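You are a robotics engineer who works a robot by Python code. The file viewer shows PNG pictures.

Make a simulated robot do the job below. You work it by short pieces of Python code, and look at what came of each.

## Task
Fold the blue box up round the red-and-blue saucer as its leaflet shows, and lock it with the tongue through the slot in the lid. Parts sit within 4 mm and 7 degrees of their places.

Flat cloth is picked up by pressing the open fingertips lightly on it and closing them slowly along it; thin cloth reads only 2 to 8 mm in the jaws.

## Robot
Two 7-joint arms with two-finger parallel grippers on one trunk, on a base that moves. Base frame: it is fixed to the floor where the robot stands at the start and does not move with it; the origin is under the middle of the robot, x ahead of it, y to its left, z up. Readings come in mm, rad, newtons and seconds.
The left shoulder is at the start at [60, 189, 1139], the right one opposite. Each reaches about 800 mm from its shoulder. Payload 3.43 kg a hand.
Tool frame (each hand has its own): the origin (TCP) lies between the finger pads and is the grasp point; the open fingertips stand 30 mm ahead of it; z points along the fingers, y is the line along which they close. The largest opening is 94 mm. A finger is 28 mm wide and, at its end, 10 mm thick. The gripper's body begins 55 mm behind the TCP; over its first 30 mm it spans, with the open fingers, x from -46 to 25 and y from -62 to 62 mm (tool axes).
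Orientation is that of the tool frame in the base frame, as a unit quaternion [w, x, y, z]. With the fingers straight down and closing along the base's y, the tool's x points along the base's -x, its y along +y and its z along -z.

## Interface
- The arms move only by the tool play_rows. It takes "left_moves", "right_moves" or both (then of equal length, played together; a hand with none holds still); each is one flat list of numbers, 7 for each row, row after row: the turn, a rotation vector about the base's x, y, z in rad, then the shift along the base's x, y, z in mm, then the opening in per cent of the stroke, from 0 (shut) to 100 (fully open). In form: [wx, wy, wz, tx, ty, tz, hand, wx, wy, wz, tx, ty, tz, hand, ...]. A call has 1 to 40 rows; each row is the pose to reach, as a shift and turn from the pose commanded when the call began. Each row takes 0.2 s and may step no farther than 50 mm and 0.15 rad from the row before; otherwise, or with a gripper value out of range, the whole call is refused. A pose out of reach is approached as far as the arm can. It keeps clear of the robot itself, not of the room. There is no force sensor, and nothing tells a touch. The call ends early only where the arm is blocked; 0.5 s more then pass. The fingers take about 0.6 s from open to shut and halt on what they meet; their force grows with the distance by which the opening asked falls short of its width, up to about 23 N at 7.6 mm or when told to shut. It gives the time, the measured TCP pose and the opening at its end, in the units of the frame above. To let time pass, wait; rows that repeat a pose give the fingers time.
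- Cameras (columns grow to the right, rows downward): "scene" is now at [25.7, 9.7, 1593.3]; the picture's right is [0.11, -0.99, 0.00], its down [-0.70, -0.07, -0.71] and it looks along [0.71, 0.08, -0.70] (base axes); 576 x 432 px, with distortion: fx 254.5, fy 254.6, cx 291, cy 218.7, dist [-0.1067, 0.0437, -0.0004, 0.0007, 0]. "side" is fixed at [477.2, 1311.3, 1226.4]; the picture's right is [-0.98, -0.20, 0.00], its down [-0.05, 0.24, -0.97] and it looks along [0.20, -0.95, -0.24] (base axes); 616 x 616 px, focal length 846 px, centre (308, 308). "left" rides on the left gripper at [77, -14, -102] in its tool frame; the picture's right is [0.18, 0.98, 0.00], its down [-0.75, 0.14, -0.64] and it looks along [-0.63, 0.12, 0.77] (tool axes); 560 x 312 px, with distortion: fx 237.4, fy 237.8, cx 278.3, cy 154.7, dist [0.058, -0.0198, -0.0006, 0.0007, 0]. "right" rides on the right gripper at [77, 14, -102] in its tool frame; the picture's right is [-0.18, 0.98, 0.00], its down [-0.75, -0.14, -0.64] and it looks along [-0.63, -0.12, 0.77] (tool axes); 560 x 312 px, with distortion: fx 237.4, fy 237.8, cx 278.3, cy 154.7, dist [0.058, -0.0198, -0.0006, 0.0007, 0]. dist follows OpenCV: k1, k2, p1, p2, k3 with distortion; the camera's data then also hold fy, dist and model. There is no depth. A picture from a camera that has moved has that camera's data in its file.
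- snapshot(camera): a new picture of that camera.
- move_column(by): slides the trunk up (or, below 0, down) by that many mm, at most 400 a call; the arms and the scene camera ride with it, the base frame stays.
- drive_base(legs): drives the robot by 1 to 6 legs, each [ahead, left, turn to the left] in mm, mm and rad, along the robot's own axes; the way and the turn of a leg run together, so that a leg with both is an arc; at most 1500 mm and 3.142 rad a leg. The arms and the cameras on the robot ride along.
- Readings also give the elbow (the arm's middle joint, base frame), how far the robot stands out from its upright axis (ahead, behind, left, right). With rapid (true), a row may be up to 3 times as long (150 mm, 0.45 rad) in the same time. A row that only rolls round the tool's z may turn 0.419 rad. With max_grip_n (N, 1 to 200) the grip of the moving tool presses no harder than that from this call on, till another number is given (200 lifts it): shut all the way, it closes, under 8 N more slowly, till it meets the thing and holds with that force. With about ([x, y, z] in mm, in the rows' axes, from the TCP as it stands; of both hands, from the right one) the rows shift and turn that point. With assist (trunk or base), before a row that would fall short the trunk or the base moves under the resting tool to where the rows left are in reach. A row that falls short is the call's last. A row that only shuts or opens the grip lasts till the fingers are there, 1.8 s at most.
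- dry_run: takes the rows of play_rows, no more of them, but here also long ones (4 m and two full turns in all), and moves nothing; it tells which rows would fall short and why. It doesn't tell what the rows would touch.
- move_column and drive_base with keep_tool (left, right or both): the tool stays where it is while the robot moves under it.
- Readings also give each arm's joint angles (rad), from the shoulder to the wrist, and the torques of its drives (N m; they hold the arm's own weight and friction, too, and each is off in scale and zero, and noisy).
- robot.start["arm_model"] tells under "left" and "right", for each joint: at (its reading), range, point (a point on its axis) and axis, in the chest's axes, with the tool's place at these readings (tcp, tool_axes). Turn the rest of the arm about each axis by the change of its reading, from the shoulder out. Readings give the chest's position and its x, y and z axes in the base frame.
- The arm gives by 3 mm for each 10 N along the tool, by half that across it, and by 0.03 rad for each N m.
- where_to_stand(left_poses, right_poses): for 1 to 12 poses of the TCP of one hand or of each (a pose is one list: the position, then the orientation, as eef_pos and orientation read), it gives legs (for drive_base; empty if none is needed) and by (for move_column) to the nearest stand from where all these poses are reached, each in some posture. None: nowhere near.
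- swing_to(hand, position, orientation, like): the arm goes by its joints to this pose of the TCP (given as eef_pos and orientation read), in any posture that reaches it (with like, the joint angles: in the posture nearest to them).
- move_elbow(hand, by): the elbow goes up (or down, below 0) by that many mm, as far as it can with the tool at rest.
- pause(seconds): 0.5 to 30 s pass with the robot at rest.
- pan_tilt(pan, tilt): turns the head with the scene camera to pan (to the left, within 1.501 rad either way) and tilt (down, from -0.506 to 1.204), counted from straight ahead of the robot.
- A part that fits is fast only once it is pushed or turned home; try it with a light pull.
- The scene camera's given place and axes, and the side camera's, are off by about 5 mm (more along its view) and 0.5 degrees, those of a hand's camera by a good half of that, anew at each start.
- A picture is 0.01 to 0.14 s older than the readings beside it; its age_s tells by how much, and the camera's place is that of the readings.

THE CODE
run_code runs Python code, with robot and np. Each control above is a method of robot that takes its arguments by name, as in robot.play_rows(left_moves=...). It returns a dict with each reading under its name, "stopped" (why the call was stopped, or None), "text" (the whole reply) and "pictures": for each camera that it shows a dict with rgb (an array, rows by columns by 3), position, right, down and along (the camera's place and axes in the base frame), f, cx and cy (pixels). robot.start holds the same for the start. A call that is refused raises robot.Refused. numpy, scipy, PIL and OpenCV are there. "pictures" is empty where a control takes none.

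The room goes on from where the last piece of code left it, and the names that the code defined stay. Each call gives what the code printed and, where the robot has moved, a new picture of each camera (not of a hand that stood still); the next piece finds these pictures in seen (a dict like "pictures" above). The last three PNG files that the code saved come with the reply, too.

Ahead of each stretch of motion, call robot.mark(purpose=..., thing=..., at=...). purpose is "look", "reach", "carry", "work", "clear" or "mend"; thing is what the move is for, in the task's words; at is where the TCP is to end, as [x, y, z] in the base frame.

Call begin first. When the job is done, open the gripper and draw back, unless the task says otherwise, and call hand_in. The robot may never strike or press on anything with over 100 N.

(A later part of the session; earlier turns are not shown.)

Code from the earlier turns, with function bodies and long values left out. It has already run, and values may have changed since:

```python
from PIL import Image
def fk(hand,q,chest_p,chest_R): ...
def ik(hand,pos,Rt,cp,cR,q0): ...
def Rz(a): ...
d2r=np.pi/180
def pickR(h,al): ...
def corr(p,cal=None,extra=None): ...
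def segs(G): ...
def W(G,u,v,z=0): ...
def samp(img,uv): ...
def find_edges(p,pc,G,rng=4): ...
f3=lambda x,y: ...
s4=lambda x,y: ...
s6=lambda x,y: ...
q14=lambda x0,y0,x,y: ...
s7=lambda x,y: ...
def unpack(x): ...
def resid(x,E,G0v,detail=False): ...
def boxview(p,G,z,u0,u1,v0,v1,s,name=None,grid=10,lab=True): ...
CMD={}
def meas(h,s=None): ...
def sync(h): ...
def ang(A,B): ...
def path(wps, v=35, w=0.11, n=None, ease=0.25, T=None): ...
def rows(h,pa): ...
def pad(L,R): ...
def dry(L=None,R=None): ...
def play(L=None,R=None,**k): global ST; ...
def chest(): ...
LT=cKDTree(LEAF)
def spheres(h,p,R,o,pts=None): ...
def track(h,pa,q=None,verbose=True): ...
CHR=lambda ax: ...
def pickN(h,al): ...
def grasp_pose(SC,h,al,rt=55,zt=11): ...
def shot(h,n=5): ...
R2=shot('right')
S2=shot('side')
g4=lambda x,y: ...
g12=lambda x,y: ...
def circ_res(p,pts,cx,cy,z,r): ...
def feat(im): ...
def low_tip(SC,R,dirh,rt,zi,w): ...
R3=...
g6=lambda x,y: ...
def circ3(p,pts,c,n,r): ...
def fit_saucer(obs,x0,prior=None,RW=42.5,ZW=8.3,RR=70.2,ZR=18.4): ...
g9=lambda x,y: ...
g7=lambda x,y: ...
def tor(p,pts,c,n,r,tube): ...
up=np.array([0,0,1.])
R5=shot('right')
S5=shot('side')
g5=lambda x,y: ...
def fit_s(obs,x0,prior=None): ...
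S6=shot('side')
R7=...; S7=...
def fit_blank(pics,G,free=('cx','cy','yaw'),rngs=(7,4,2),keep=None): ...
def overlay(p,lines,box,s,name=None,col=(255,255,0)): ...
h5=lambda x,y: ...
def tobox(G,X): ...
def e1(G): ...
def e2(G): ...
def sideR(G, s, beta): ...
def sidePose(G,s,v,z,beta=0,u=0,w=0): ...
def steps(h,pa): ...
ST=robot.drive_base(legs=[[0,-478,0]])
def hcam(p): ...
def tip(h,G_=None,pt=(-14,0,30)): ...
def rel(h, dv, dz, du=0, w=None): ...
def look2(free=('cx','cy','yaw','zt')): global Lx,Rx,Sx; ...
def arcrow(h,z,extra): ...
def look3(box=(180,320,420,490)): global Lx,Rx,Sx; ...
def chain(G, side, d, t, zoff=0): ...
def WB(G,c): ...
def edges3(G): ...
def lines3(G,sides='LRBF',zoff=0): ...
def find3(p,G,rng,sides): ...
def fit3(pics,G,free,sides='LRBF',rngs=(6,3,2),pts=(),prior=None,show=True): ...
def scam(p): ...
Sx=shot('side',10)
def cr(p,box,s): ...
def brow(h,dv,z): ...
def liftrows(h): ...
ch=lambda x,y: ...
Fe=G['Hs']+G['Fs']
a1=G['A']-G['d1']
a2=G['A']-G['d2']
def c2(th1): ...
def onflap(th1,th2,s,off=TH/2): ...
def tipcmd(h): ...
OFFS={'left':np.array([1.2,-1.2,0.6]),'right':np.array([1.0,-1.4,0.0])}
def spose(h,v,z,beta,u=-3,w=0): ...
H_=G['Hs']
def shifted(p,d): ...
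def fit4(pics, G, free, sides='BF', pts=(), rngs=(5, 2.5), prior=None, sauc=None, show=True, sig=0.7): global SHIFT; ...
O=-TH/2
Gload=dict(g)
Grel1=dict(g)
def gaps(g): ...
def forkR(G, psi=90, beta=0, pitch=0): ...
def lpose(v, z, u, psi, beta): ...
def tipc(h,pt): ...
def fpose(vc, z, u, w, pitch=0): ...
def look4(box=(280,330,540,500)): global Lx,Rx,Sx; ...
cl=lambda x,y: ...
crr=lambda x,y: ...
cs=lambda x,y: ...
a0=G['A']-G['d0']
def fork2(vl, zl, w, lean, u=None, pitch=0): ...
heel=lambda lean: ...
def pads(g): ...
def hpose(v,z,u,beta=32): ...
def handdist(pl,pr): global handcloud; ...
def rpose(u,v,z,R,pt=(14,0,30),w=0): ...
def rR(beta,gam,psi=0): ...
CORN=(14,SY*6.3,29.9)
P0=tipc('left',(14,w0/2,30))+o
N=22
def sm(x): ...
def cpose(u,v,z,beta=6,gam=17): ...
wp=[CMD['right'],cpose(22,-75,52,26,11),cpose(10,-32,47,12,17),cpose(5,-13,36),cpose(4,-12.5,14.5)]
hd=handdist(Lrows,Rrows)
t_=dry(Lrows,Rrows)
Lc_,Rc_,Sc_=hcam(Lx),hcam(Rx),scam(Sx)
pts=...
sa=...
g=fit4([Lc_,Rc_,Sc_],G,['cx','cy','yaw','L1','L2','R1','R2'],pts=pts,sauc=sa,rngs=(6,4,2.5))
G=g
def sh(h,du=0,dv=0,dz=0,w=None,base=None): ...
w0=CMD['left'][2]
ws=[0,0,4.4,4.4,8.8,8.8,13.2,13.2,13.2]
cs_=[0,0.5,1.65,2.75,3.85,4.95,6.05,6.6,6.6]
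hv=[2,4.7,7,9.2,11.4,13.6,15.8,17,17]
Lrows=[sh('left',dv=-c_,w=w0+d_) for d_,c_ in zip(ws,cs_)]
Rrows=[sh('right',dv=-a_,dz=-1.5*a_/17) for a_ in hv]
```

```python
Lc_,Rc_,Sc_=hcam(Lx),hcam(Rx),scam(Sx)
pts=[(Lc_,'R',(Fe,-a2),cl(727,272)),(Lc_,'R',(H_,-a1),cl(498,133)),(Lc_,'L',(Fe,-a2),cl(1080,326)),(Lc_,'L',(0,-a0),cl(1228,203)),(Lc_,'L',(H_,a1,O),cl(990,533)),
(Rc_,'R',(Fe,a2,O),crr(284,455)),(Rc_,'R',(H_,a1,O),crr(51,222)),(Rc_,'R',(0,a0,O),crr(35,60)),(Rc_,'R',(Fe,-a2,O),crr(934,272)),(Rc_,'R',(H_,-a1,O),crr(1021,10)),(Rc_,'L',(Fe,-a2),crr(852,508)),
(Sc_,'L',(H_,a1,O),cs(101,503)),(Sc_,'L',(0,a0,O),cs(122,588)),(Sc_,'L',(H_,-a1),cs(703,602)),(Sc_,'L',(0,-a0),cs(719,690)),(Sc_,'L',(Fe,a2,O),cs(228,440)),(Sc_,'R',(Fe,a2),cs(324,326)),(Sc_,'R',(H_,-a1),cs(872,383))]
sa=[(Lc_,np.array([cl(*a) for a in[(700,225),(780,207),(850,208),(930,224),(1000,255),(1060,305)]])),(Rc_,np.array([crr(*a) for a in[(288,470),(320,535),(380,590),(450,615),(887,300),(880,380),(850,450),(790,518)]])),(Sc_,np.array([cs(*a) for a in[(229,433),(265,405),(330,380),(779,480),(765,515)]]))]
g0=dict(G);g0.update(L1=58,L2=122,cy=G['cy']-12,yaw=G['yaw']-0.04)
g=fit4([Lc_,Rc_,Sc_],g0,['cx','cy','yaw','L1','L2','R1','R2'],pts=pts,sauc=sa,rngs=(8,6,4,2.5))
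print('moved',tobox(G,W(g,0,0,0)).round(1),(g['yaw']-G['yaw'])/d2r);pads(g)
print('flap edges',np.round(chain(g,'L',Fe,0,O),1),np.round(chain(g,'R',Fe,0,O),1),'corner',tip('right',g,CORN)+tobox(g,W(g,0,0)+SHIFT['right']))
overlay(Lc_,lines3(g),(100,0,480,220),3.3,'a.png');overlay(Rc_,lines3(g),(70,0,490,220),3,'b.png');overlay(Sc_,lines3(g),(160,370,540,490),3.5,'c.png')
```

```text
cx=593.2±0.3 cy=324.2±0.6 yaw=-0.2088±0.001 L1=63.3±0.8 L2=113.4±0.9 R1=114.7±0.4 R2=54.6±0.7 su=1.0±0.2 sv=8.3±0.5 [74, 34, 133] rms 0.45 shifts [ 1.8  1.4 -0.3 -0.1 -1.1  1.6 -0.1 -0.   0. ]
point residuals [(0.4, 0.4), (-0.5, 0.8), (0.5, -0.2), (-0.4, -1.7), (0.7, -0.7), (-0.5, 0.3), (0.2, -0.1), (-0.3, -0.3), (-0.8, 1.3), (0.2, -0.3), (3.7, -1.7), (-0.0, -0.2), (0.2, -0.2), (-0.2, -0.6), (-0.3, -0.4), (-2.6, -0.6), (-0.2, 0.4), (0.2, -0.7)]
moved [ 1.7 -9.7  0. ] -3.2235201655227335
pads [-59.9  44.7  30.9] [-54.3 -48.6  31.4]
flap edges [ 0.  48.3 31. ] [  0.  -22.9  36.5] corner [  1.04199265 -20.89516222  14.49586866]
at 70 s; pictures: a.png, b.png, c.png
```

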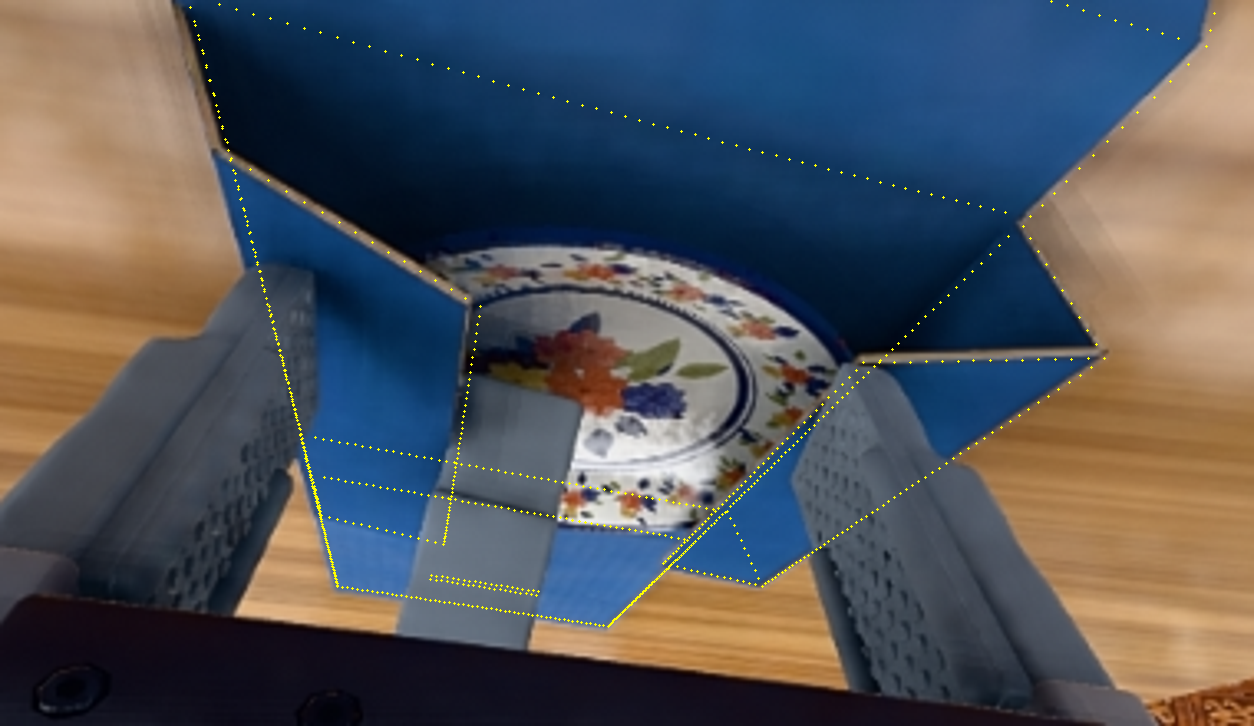

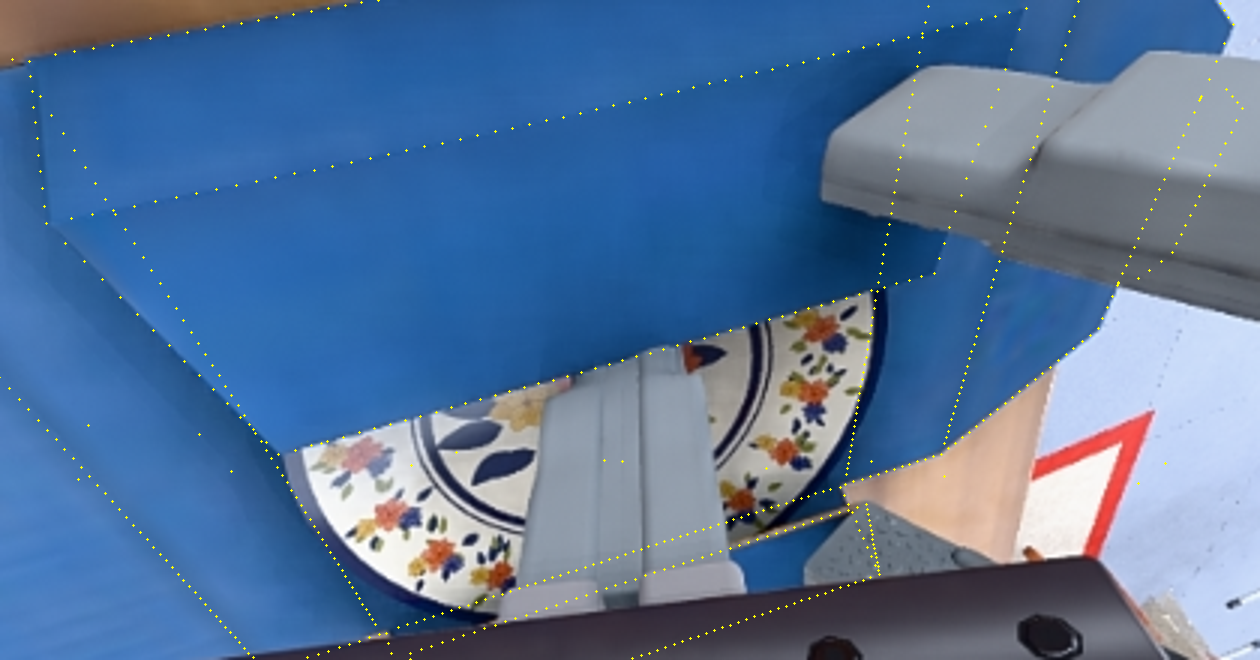

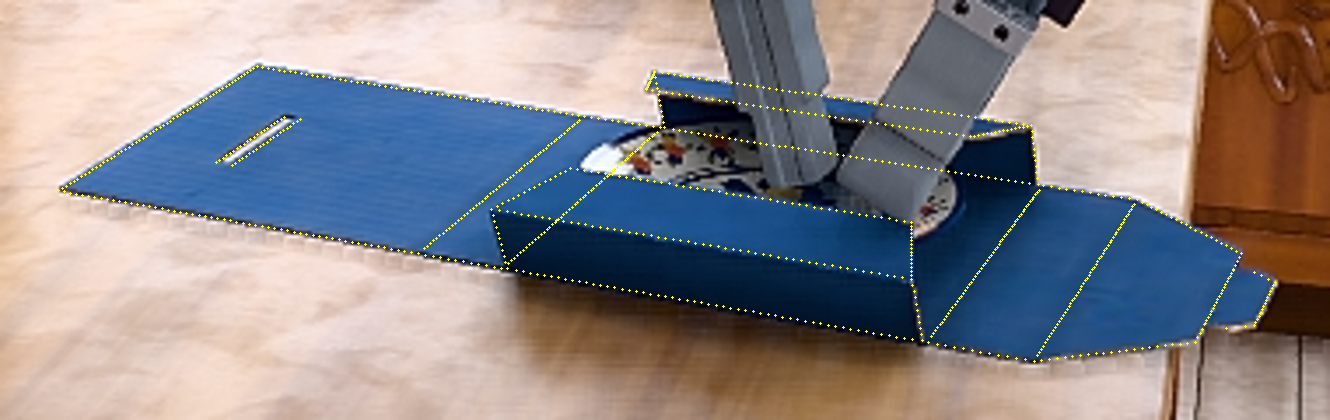

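```python
G=g
print('Gload',{k:round(float(Gload[k]),1) for k in('L1','L2','R1','R2')},'Grel1',{k:round(float(Grel1[k]),1) for k in('L1','L2','R1','R2')})
for nm in('SF','fT','xs','fs'):
    print(nm,np.round(globals()[nm],1) if not callable(globals()[nm]) else None)
print('cmd corner',tipc('right',CORN),'meas',tip('right',G,CORN))
OFFS['right']=np.array([0,0,0.])
c0=tipc('right',CORN)
cp,ax=chest();q=np.array(ST['right_joint angles'])
for be in(6,15,25,35,45,50,55,60):
    a=cpose(c0[0],c0[1],6,be,17);q,e=ik('right',a[0],a[1],cp,CHR(ax),q)
    cloud=handcloud('right',*a);cb=tobox(G,cloud)
    far=cb[cb[:,1]<-70]
    print(be,q.round(2),round(e,1),'hand dist',handdist([sh('left',du=8)],[a]),'lowest outside',far[:,2].min().round() if len(far) else None,'leaf',LT.query(cloud)[0].min().round())
```

```text
Gload {'L1': 101.7, 'L2': 25.4, 'R1': 100.7, 'R2': 27.4} Grel1 {'L1': 80.5, 'L2': 15.8, 'R1': 80.0, 'R2': 18.4}
SF [ 922.1 -150.2  839.2   70.3]
fT [-0.  -0.3  1. ]
xs [717.2 299.5 822.    0.   -0. ]
fs [-1.3 -0.5  0.1  0.3  0.9  1.1  0.1 -1.1 -0.6 -1.1  0.5  0.8  1.  -0.8
 -0.  -0.  -1.  -0.3  0.6  0.4  0.   0.  -0.8  0.8 -0.2]
cmd corner [  1.03041523 -20.16286534  13.        ] meas [  0.85923379 -19.77830135  12.89169278]
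6 [-0.34  0.93  0.18  1.58  0.36  0.71 -1.39] 0.0 hand dist [20.] lowest outside 122.0 leaf 186.0
15 [-0.26  0.88  0.24  1.61  0.59  0.67 -1.7 ] 0.0 hand dist [18.] lowest outside 104.0 leaf 166.0
25 [-0.18  0.85  0.32  1.62  0.84  0.7  -2.04] 0.0 hand dist [16.] lowest outside 81.0 leaf 141.0
35 [-0.09  0.85  0.39  1.6   1.02  0.79 -2.32] 0.0 hand dist [15.] lowest outside 56.0 leaf 118.0
45 [-0.01  0.89  0.43  1.56  1.14  0.91 -2.54] 0.0 hand dist [14.] lowest outside 30.0 leaf 94.0
50 [ 0.02  1.15 -0.01  1.82  1.21  0.96 -2.69] 0.0 hand dist [14.] lowest outside 16.0 leaf 78.0
55 [ 0.04  1.27 -0.22  1.96  1.28  0.96 -2.8 ] 13.3 hand dist [14.] lowest outside 2.0 leaf 62.0
60 [ 0.05  1.27 -0.22  1.99  1.32  0.96 -2.88] 27.9 hand dist [14.] lowest outside -11.0 leaf 47.0
at 70 s; pictures: none, as the robot has not moved
```

```python
for nm in('footR','footS','foot5','footT','cT','nT','wellR','WZ'):
    print(nm,np.round(np.array(globals()[nm],float),1).tolist())
ims=[]
for S_ in (S2,S5,S6,S7):
    ims.append(np.array(Image.fromarray(S_['rgb']).crop((150,340,350,460)).resize((700,420),Image.LANCZOS)))
Image.fromarray(np.vstack([np.hstack(ims[:2]),np.hstack(ims[2:])])).save('a.png')
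Image.fromarray(np.vstack([np.hstack([R2['rgb'],R3['rgb']]),np.hstack([R5['rgb'],R7['rgb']])])).save('b.png')
```

```text
footR [[279.5, 89.5], [287.0, 79.5], [291.0, 62.0], [290.8, 44.5], [286.5, 24.5], [279.5, 9.5]]
footS [[236.2, 330.5], [222.8, 329.1], [249.5, 329.1], [216.2, 326.8], [257.0, 326.6]]
foot5 [[267.5, 32.5], [275.5, 47.5], [282.5, 67.5], [288.5, 87.5], [290.9, 97.5]]
footT [-0.5, -15.1, 128.7]
cT [-0.2, -2.1, 86.6]
nT [-0.0, -1.0, -0.3]
wellR [[222.5, 4.5], [225.8, 24.5], [233.2, 47.0], [244.5, 65.8], [258.2, 75.0], [265.8, 70.8], [268.0, 57.0], [266.5, 39.5]]
WZ 829.1
at 70 s; pictures: a.png, b.png
```

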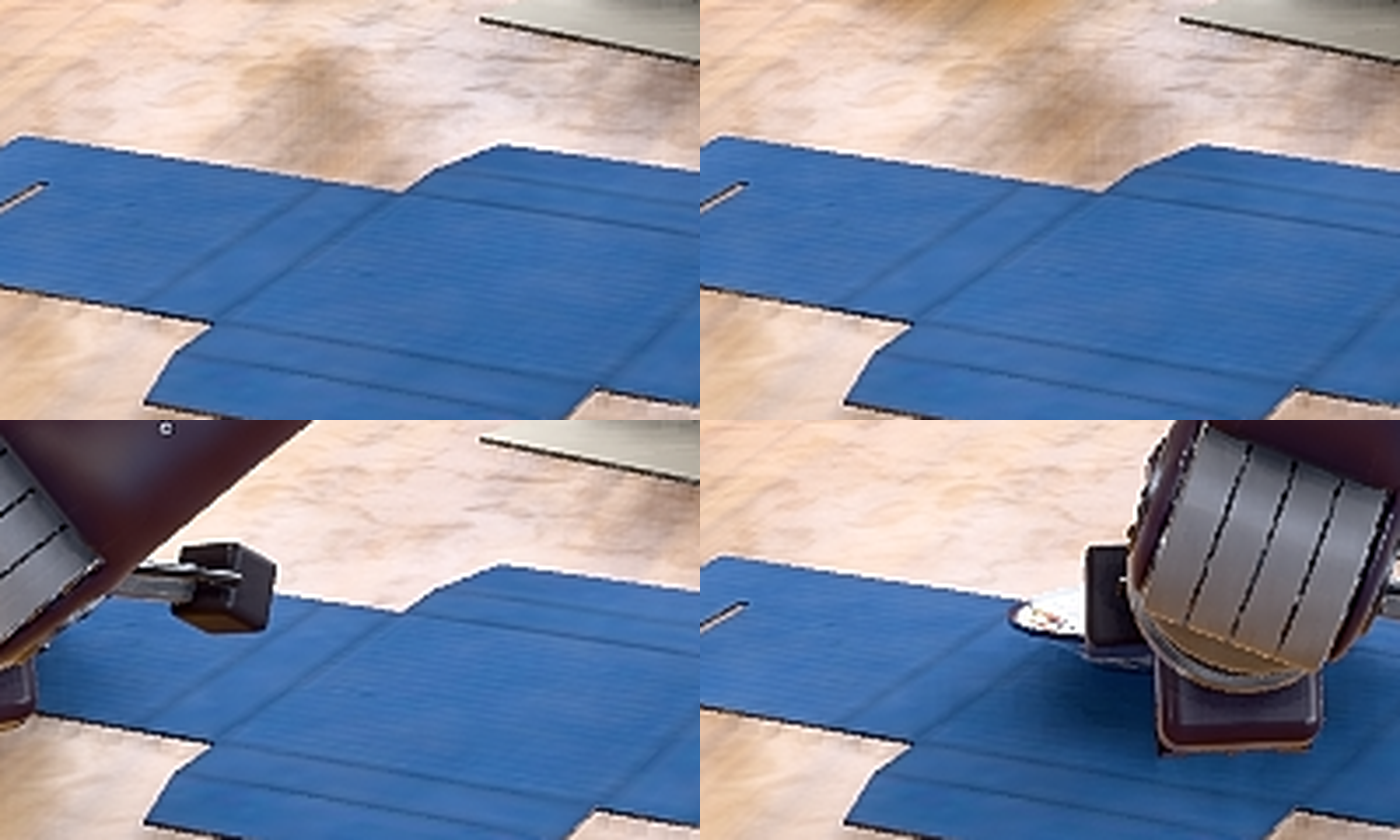

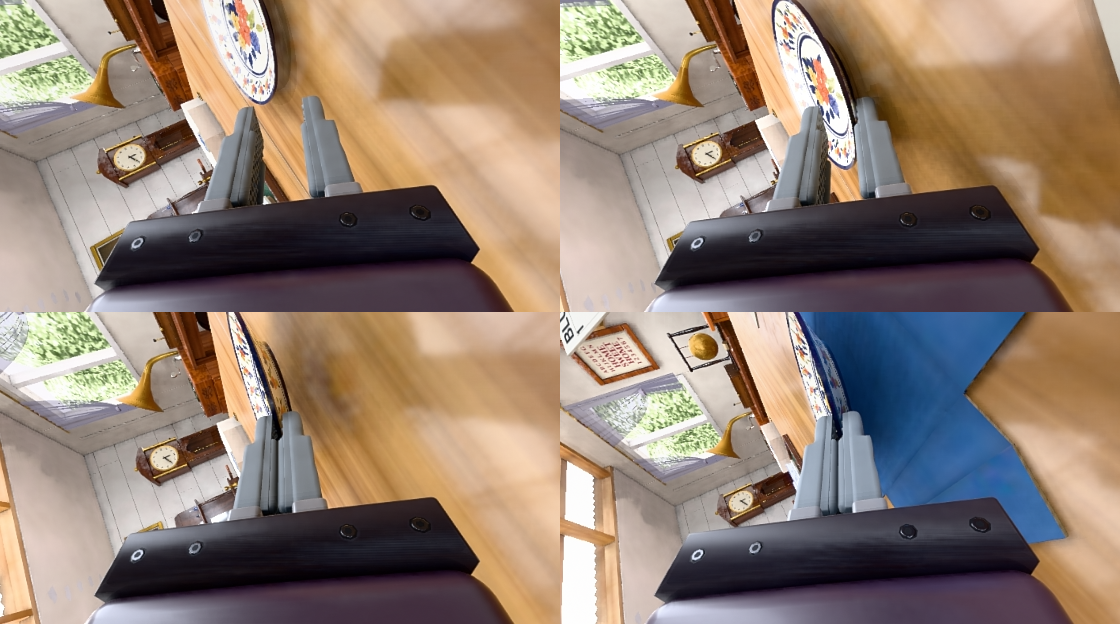

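```python
tau0=np.array(ST['right_joint torques'])
def jforce(h,dtau):
    cp,ax=chest();q=np.array(ST[h+'_joint angles']);p0_=fk(h,q,cp,CHR(ax))[0]
    J=np.array([(fk(h,q+1e-4*np.eye(7)[i],cp,CHR(ax))[0]-p0_)/1e-4/1000 for i in range(7)])
    f=np.linalg.lstsq(J,dtau,rcond=None)[0];return np.array([f@e1(G),f@e2(G),f[2]]).round(1)
pa=path([CMD['right'],cpose(1.0,-20.2,5.3,7,17)],n=4,ease=0)
robot.mark(purpose='mend',thing='saucer and base of the blue box (pin them)',at=pa[-1][0].tolist())
play(None,pa)
print('corner',tip('right',G,CORN),'force',jforce('right',np.array(ST['right_joint torques'])-tau0))
look4()
```

```text
right t 71.5 pos [594.  311.9 861.9] err [-0.7 -1.8  4.3] rot err deg [-0.21 -0.04  0.09] w 0.0 q [-0.326, 0.908, 0.185, 1.597, 0.379, 0.7, -1.417] tau [1.64, -11.64, -4.81, -1.08, -0.69, -0.26, 0.04]
corner [  0.72263913 -22.19938152   9.61683744] force [ 0.4 -0.3 -8.8]
at 72 s; pictures: scene, right, side, a.png, b.png, c.png
```

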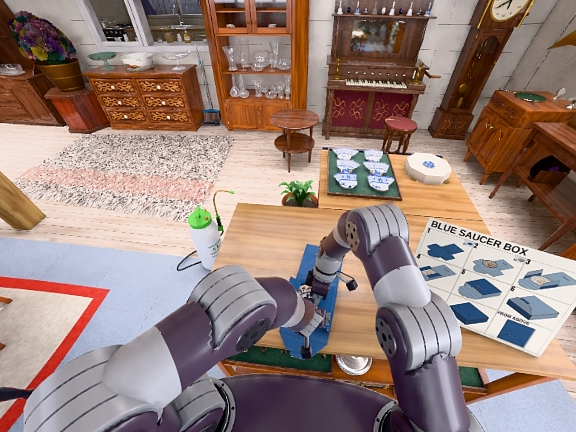

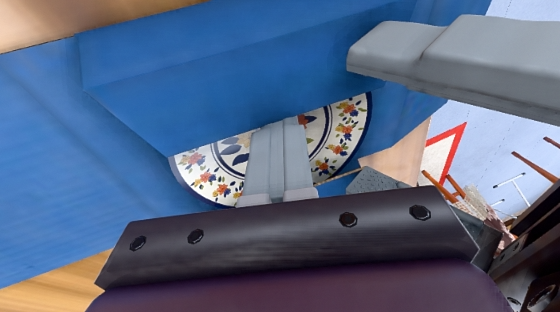

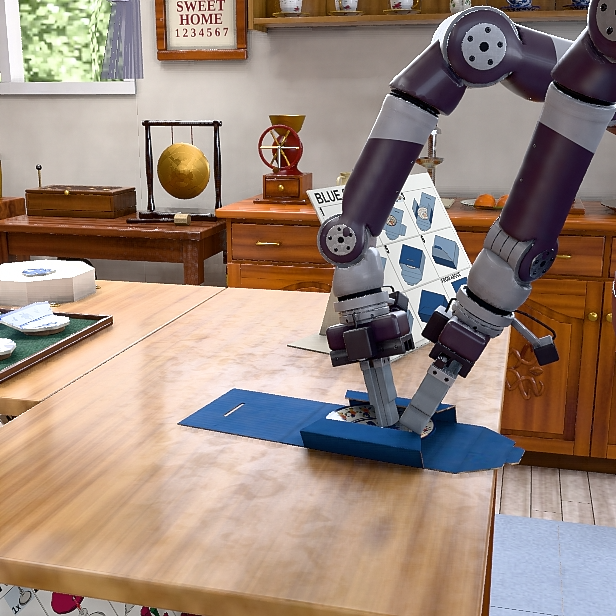

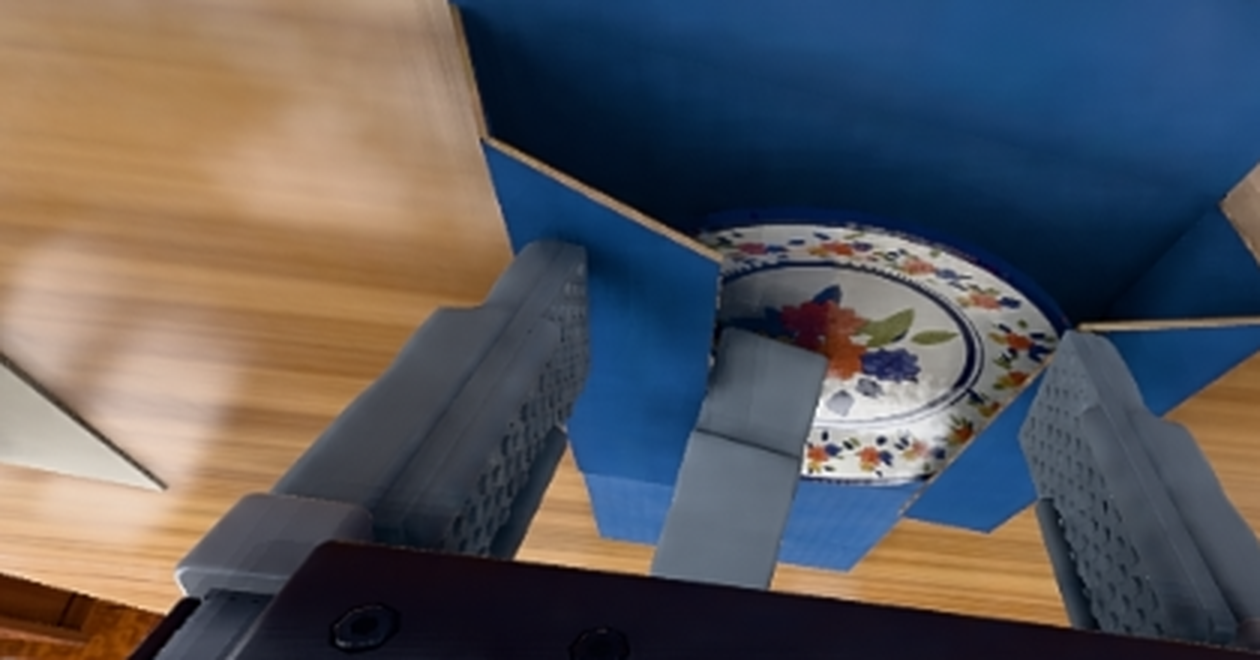

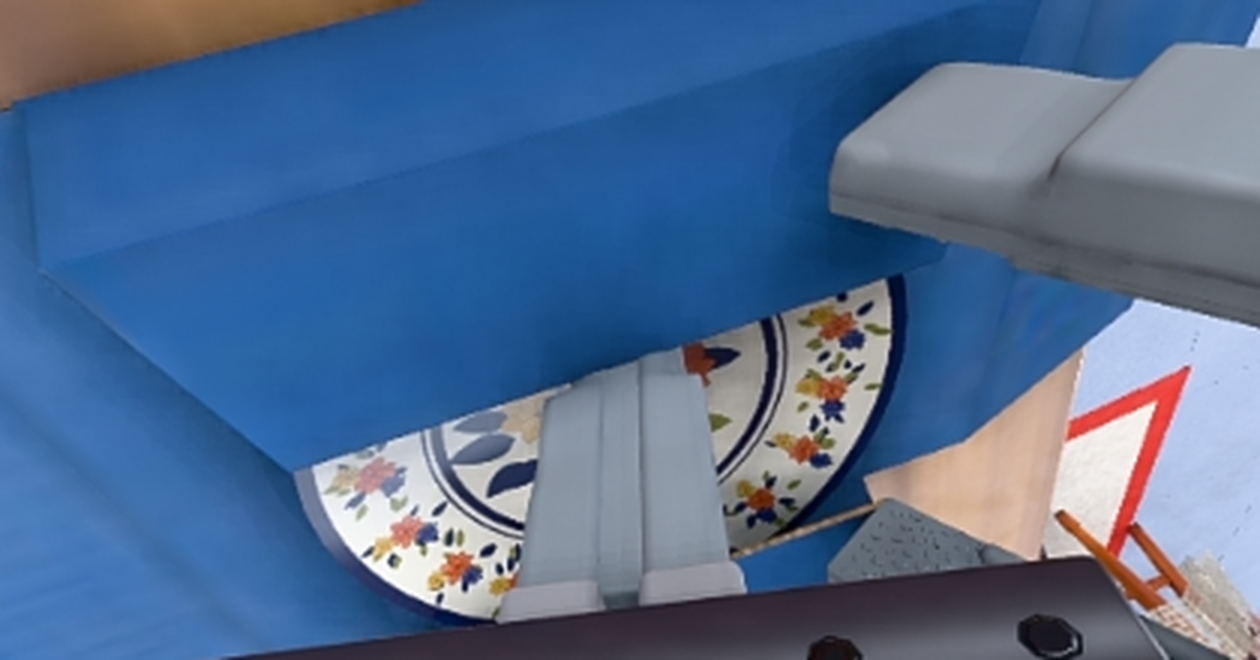

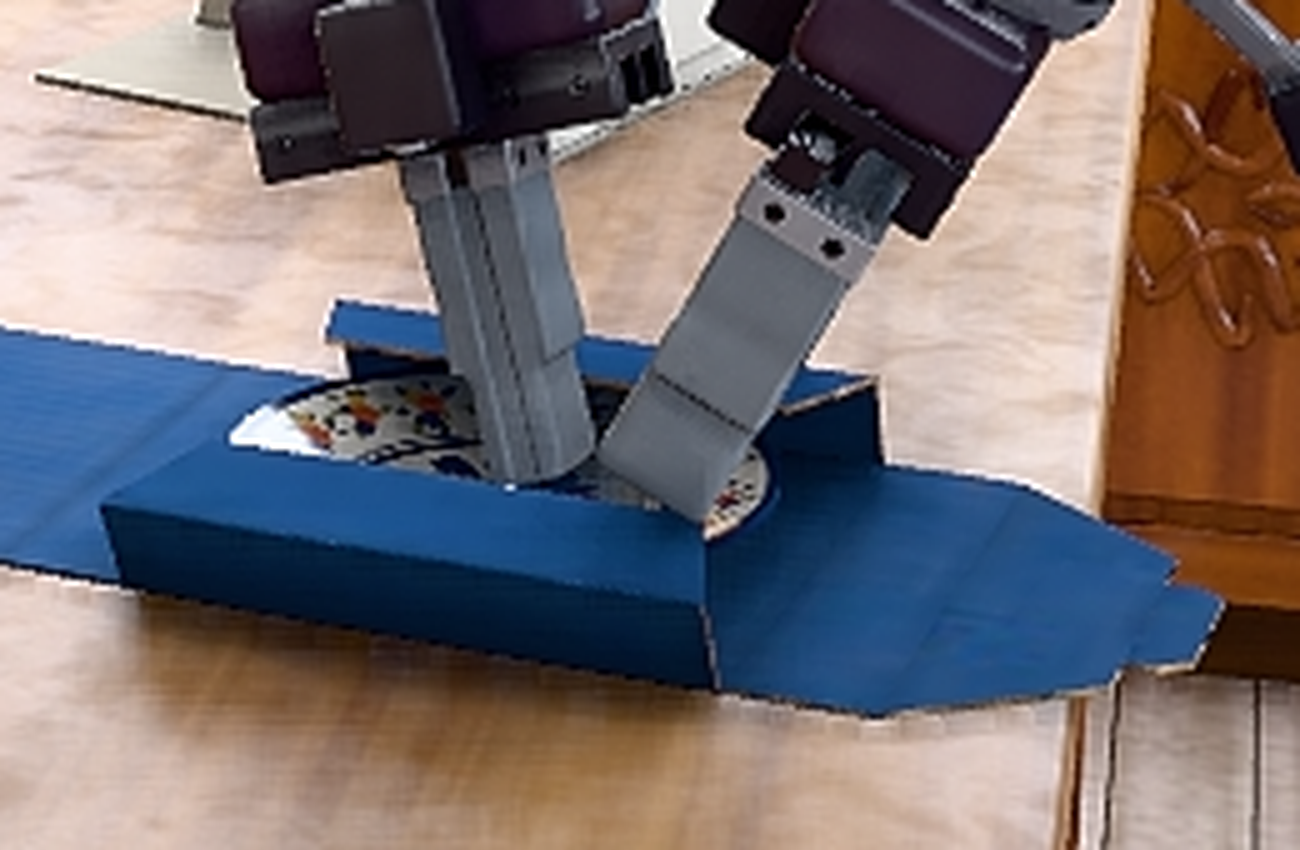

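```python
OFFS['left']=np.array([0.8,0,0.3])
w0=CMD['left'][2]
P0=tipc('left',(14,w0/2,30))+OFFS['left'];print(P0,tipc('left',(14,-w0/2,30))+OFFS['left'])
Lt_=fork2(P0[1]+0.3,P0[2],w0,0,-51.5,27)
n=12
Lrows=path([CMD['left'],Lt_],n=8,ease=0.2)
bes=7+39*np.array([0.04,0.11,0.2,0.3,0.4,0.5,0.6,0.7,0.8,0.89,0.96,1.0])
Rrows=[cpose(1.0,-20.4,4.6+1.0*(b_/46)**2,b_,17) for b_ in bes]
hd=handdist(Lrows,Rrows);print(hd);t_=dry(Lrows,Rrows);print(t_)
if hd.min()>=13 and 'every row is in reach' in t_:
    robot.mark(purpose='mend',thing='right side wall and flap of the blue box',at=Rrows[-1][0].tolist())
    play(Lrows,Rrows);look4()
    print('corner',tip('right',G,CORN),'pad',tip('left',G,(14,w0/2,30)))
```

```text
[-60.90897693  45.85491389  30.        ] [-55.02180585 -47.55975956  30.        ]
[26. 25. 24. 22. 21. 21. 20. 19. 19. 19. 19. 19.]
every row is in reach
left t 74.2 pos [541.5 332.5 884. ] err [ 0.8 -2.2  0.8] rot err deg [0.03 0.01 0.04] w 93.5 q [-0.696, -0.145, 1.471, 1.447, -1.763, 0.234, 2.248] tau [0.61, -7.19, -7.45, -3.35, -0.23, 0.37, -0.04]
right t 74.2 pos [591.6 290.6 859.5] err [ 1.6 -1.   2.3] rot err deg [ 0.47  0.   -0.32] w 0.0 q [0.003, 0.871, 0.476, 1.541, 1.147, 0.932, -2.562] tau [1.64, -13.27, -5.98, -1.59, -0.15, -0.58, 0.06]
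corner [  2.74625432 -20.80081534   7.99008958] pad [-51.14986681  44.18840194  30.5345121 ]
at 74 s; pictures: scene, right, left, side, a.png, b.png, c.png
```

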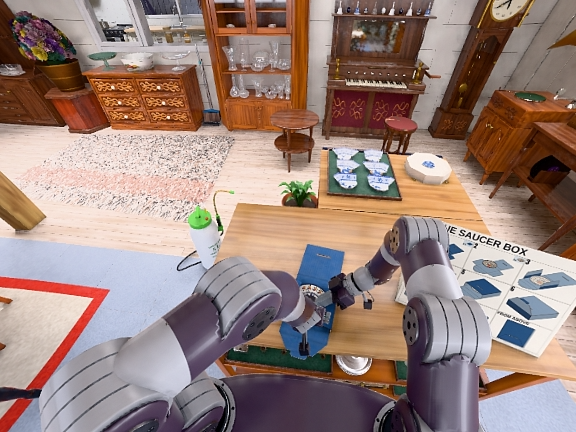

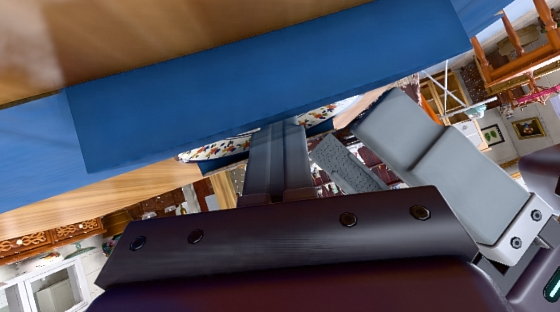

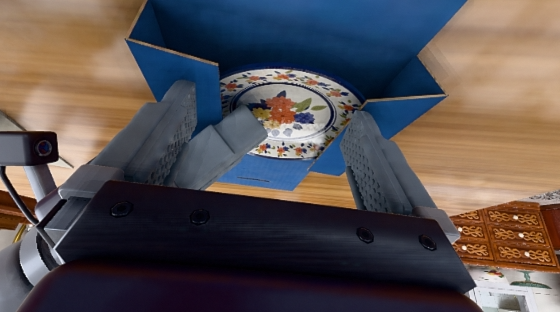

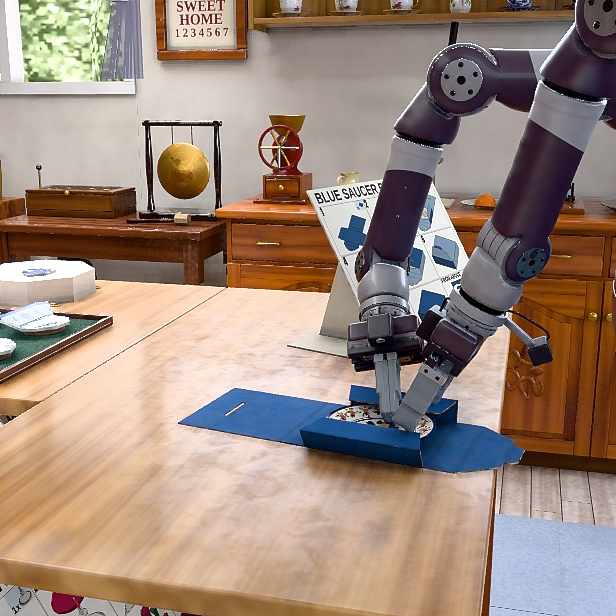

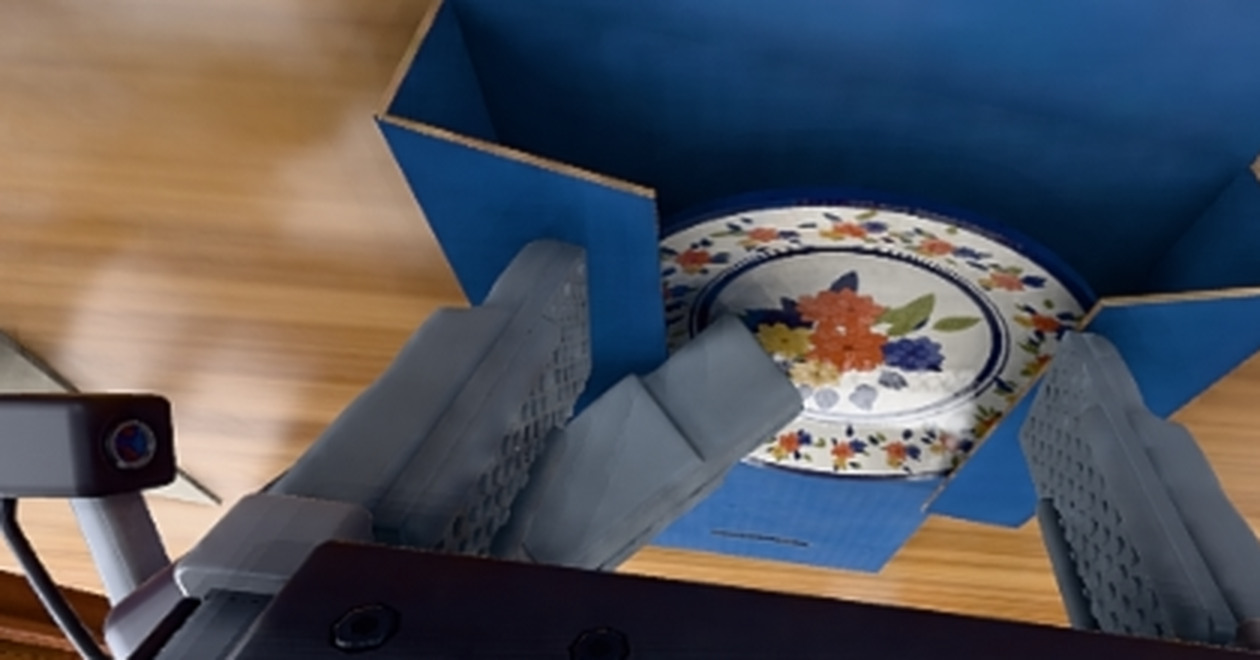

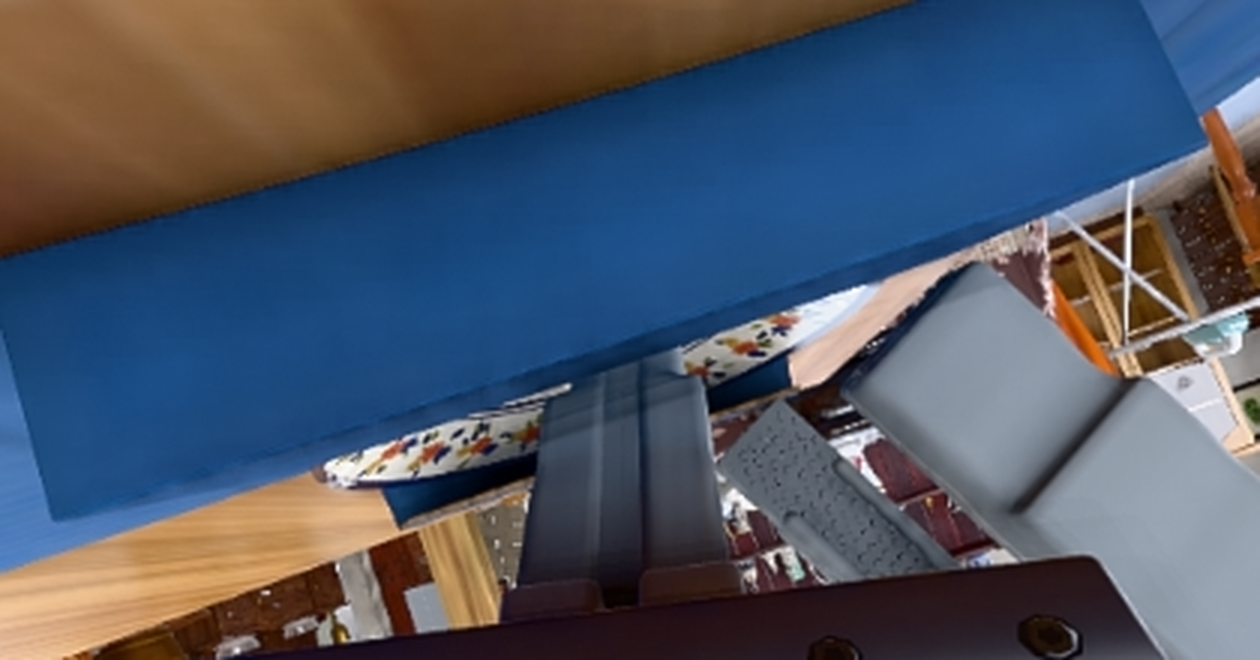

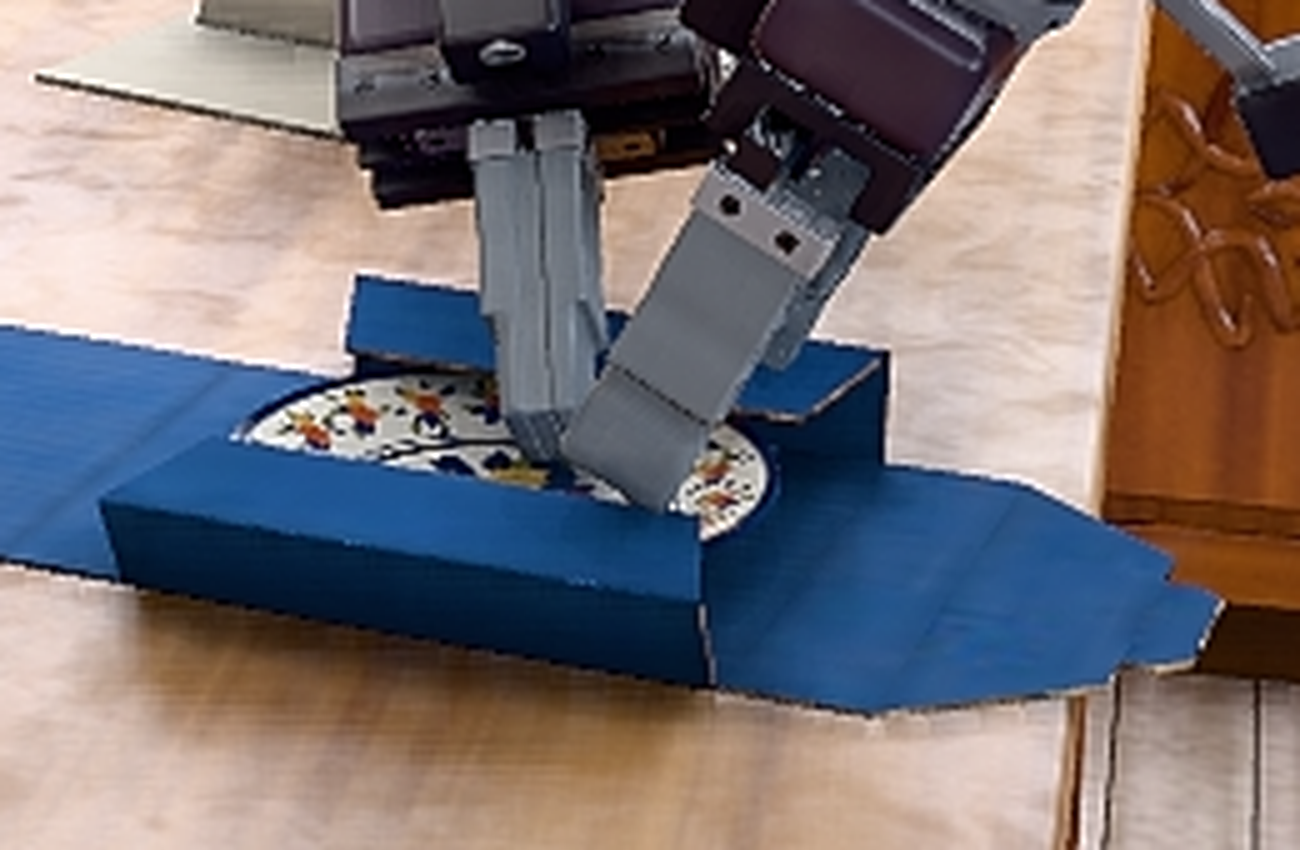

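```python
Lc_,Rc_,Sc_=hcam(Lx),hcam(Rx),scam(Sx)
pts=[(Lc_,'R',(Fe,-a2),cl(655,193)),(Lc_,'R',(H_,-a1),cl(380,116)),(Lc_,'L',(Fe,-a2),cl(1101,302)),(Lc_,'L',(0,-a0),cl(1254,168)),(Lc_,'L',(H_,a1,O),cl(1019,527)),
(Rc_,'R',(H_,a1,O),crr(52,521)),(Rc_,'R',(H_,-a1,O),crr(1205,148)),(Rc_,'L',(Fe,a2),crr(402,528)),
(Sc_,'L',(H_,a1,O),cs(100,502)),(Sc_,'L',(0,a0,O),cs(121,586)),(Sc_,'L',(H_,-a1),cs(701,602)),(Sc_,'L',(0,-a0),cs(716,688)),(Sc_,'R',(Fe,a2),cs(347,350)),(Sc_,'R',(H_,a1,O),cs(357,275)),(Sc_,'R',(H_,-a1),cs(888,354)),(Sc_,'R',(Fe,-a2),cs(800,420))]
sa=[(Lc_,np.array([cl(*a) for a in[(670,222),(750,193),(850,186),(940,200),(1020,230),(1085,285),(770,470),(850,481),(920,484)]])),(Sc_,np.array([cs(*a) for a in[(232,430),(265,402),(330,377),(780,480),(765,515)]]))]
g0=dict(G);g0.update(R1=84,R2=104)
g=fit4([Lc_,Rc_,Sc_],g0,['cx','cy','yaw','L1','L2','R1','R2'],pts=pts,sauc=sa,rngs=(5,4,2.5))
print('moved',tobox(G,W(g,0,0,0)).round(1),(g['yaw']-G['yaw'])/d2r);pads(g)
print('flap edges',np.round(chain(g,'L',Fe,0,O),1),np.round(chain(g,'R',Fe,0,O),1),'corner',tip('right',g,CORN)+tobox(g,W(g,0,0)+SHIFT['right']))
overlay(Lc_,lines3(g),(100,0,480,220),3.3,'a.png');overlay(Rc_,lines3(g),(40,0,490,220),3,'b.png');overlay(Sc_,lines3(g),(160,370,540,490),3.5,'c.png')
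```

```text
cx=593.6±0.3 cy=322.8±0.5 yaw=-0.2164±0.001 L1=62.5±0.8 L2=113.8±1.0 R1=86.9±0.9 R2=103.1±1.0 su=0.1±0.4 sv=9.9±0.7 [54, 44, 134] rms 0.55 shifts [ 0.3  0.   0.  -1.1  0.1  0.1  0.1 -0.   0.1]
point residuals [(0.1, 0.1), (-0.7, 0.5), (0.0, 0.5), (-0.2, -1.9), (0.1, -0.1), (0.1, 4.7), (0.5, 1.9), (3.3, -2.2), (-0.3, -0.5), (0.1, -0.5), (-0.8, -0.8), (-0.5, -0.4), (-0.6, 0.2), (0.2, -0.2), (-0.0, -0.6), (-0.1, -0.0)]
moved [ 0.8 -1.3  0. ] -0.43849125611705025
pads [-52.   45.2  30.6] [-51.2 -48.3  30.5]
flap edges [ 0.  48.7 31.1] [  0.  -36.7  24.9] corner [  1.03749939 -19.56635201   8.102327  ]
at 74 s; pictures: a.png, b.png, c.png
```

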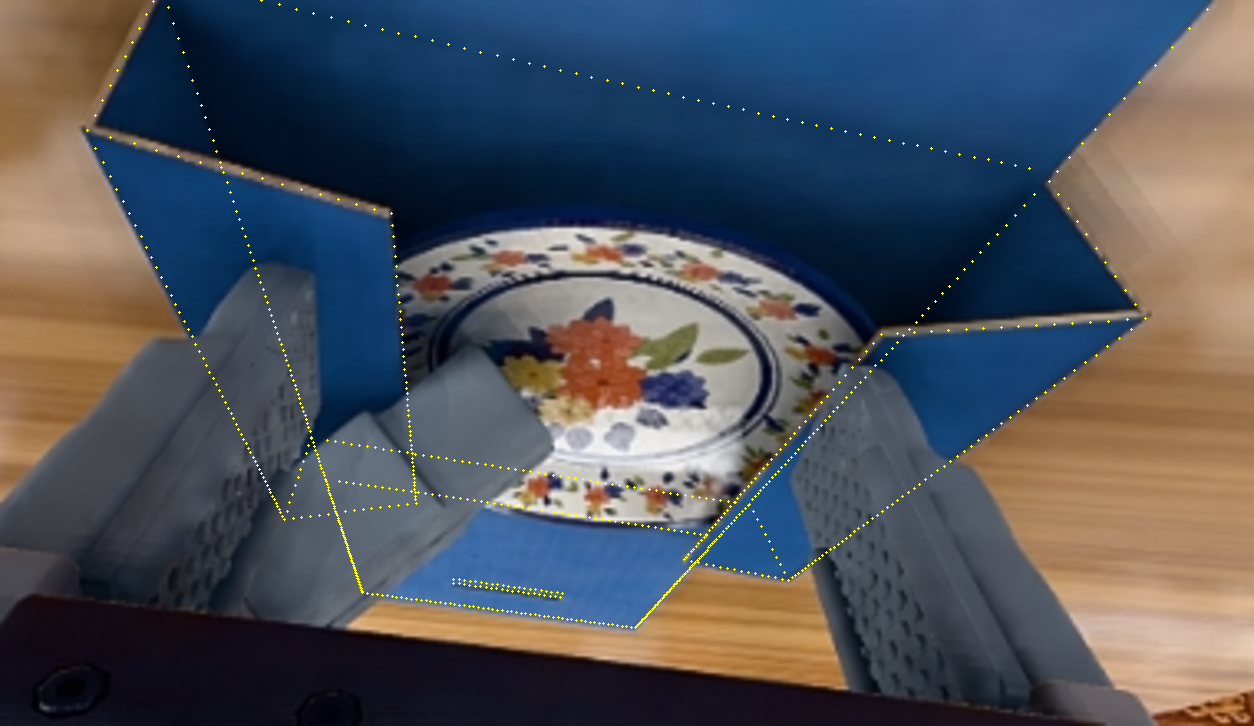

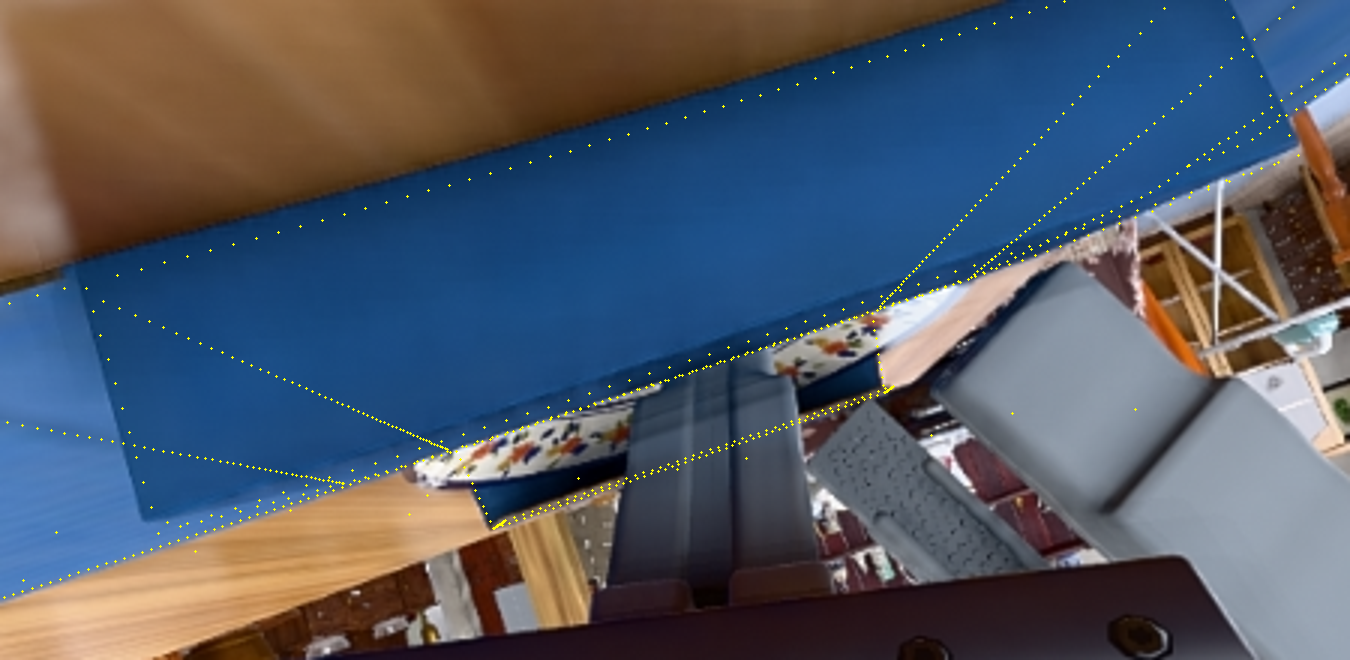

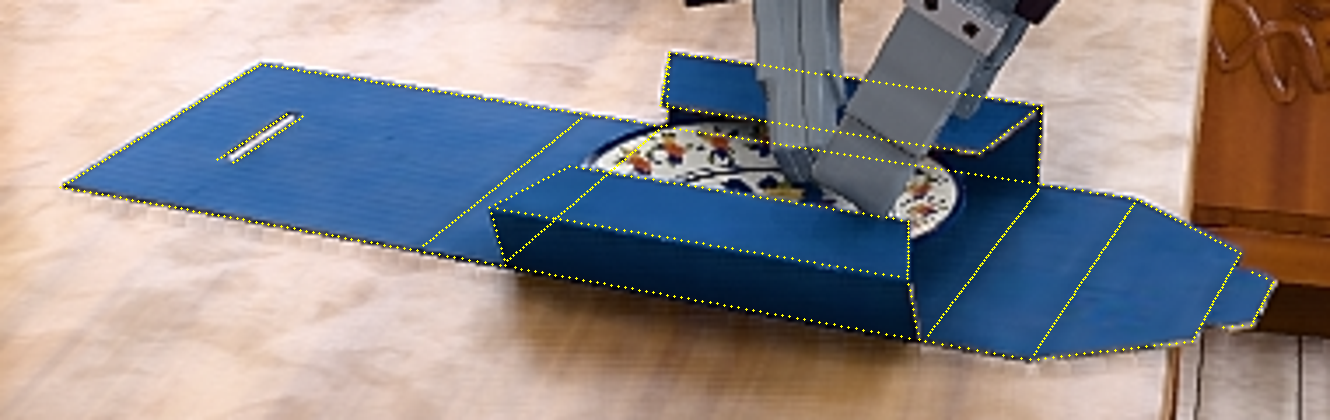

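```python
G=g
c0=tipc('right',CORN);print(c0)
ks=np.array([0.0,0.06,0.17,0.31,0.46,0.61,0.75,0.87,0.96,1.0])
Rrows=[cpose(c0[0]-0.3*k,c0[1]-11.3*k,6.7 if i else 6.4,46-26*k-(0.5 if i==0 else 0),17) for i,k in enumerate(ks)]
print(handdist([CMD['left']],Rrows),steps('right',Rrows))
robot.mark(purpose='mend',thing='saucer (back to the centre of the base)',at=Rrows[-1][0].tolist())
play(None,Rrows);look4()
print('corner',tip('right',G,CORN))
```

```text
[  0.36603602 -19.05791304   5.6       ]
[19. 19. 18. 18. 18. 18. 17. 17. 17. 17.] (np.float64(0.9439428109699495), np.float64(0.06806784082777888))
right t 76.4 pos [589.9 294.3 863.2] err [-0.5 -0.9  2.7] rot err deg [ 0.27  0.06 -0.14] w 0.0 q [-0.185, 0.813, 0.34, 1.621, 0.728, 0.674, -1.906] tau [1.14, -11.37, -4.67, -0.4, -0.66, -0.06, 0.01]
corner [ -0.33366719 -31.20155597   9.40549725]
at 76 s; pictures: scene, right, side, a.png, b.png, c.png
```

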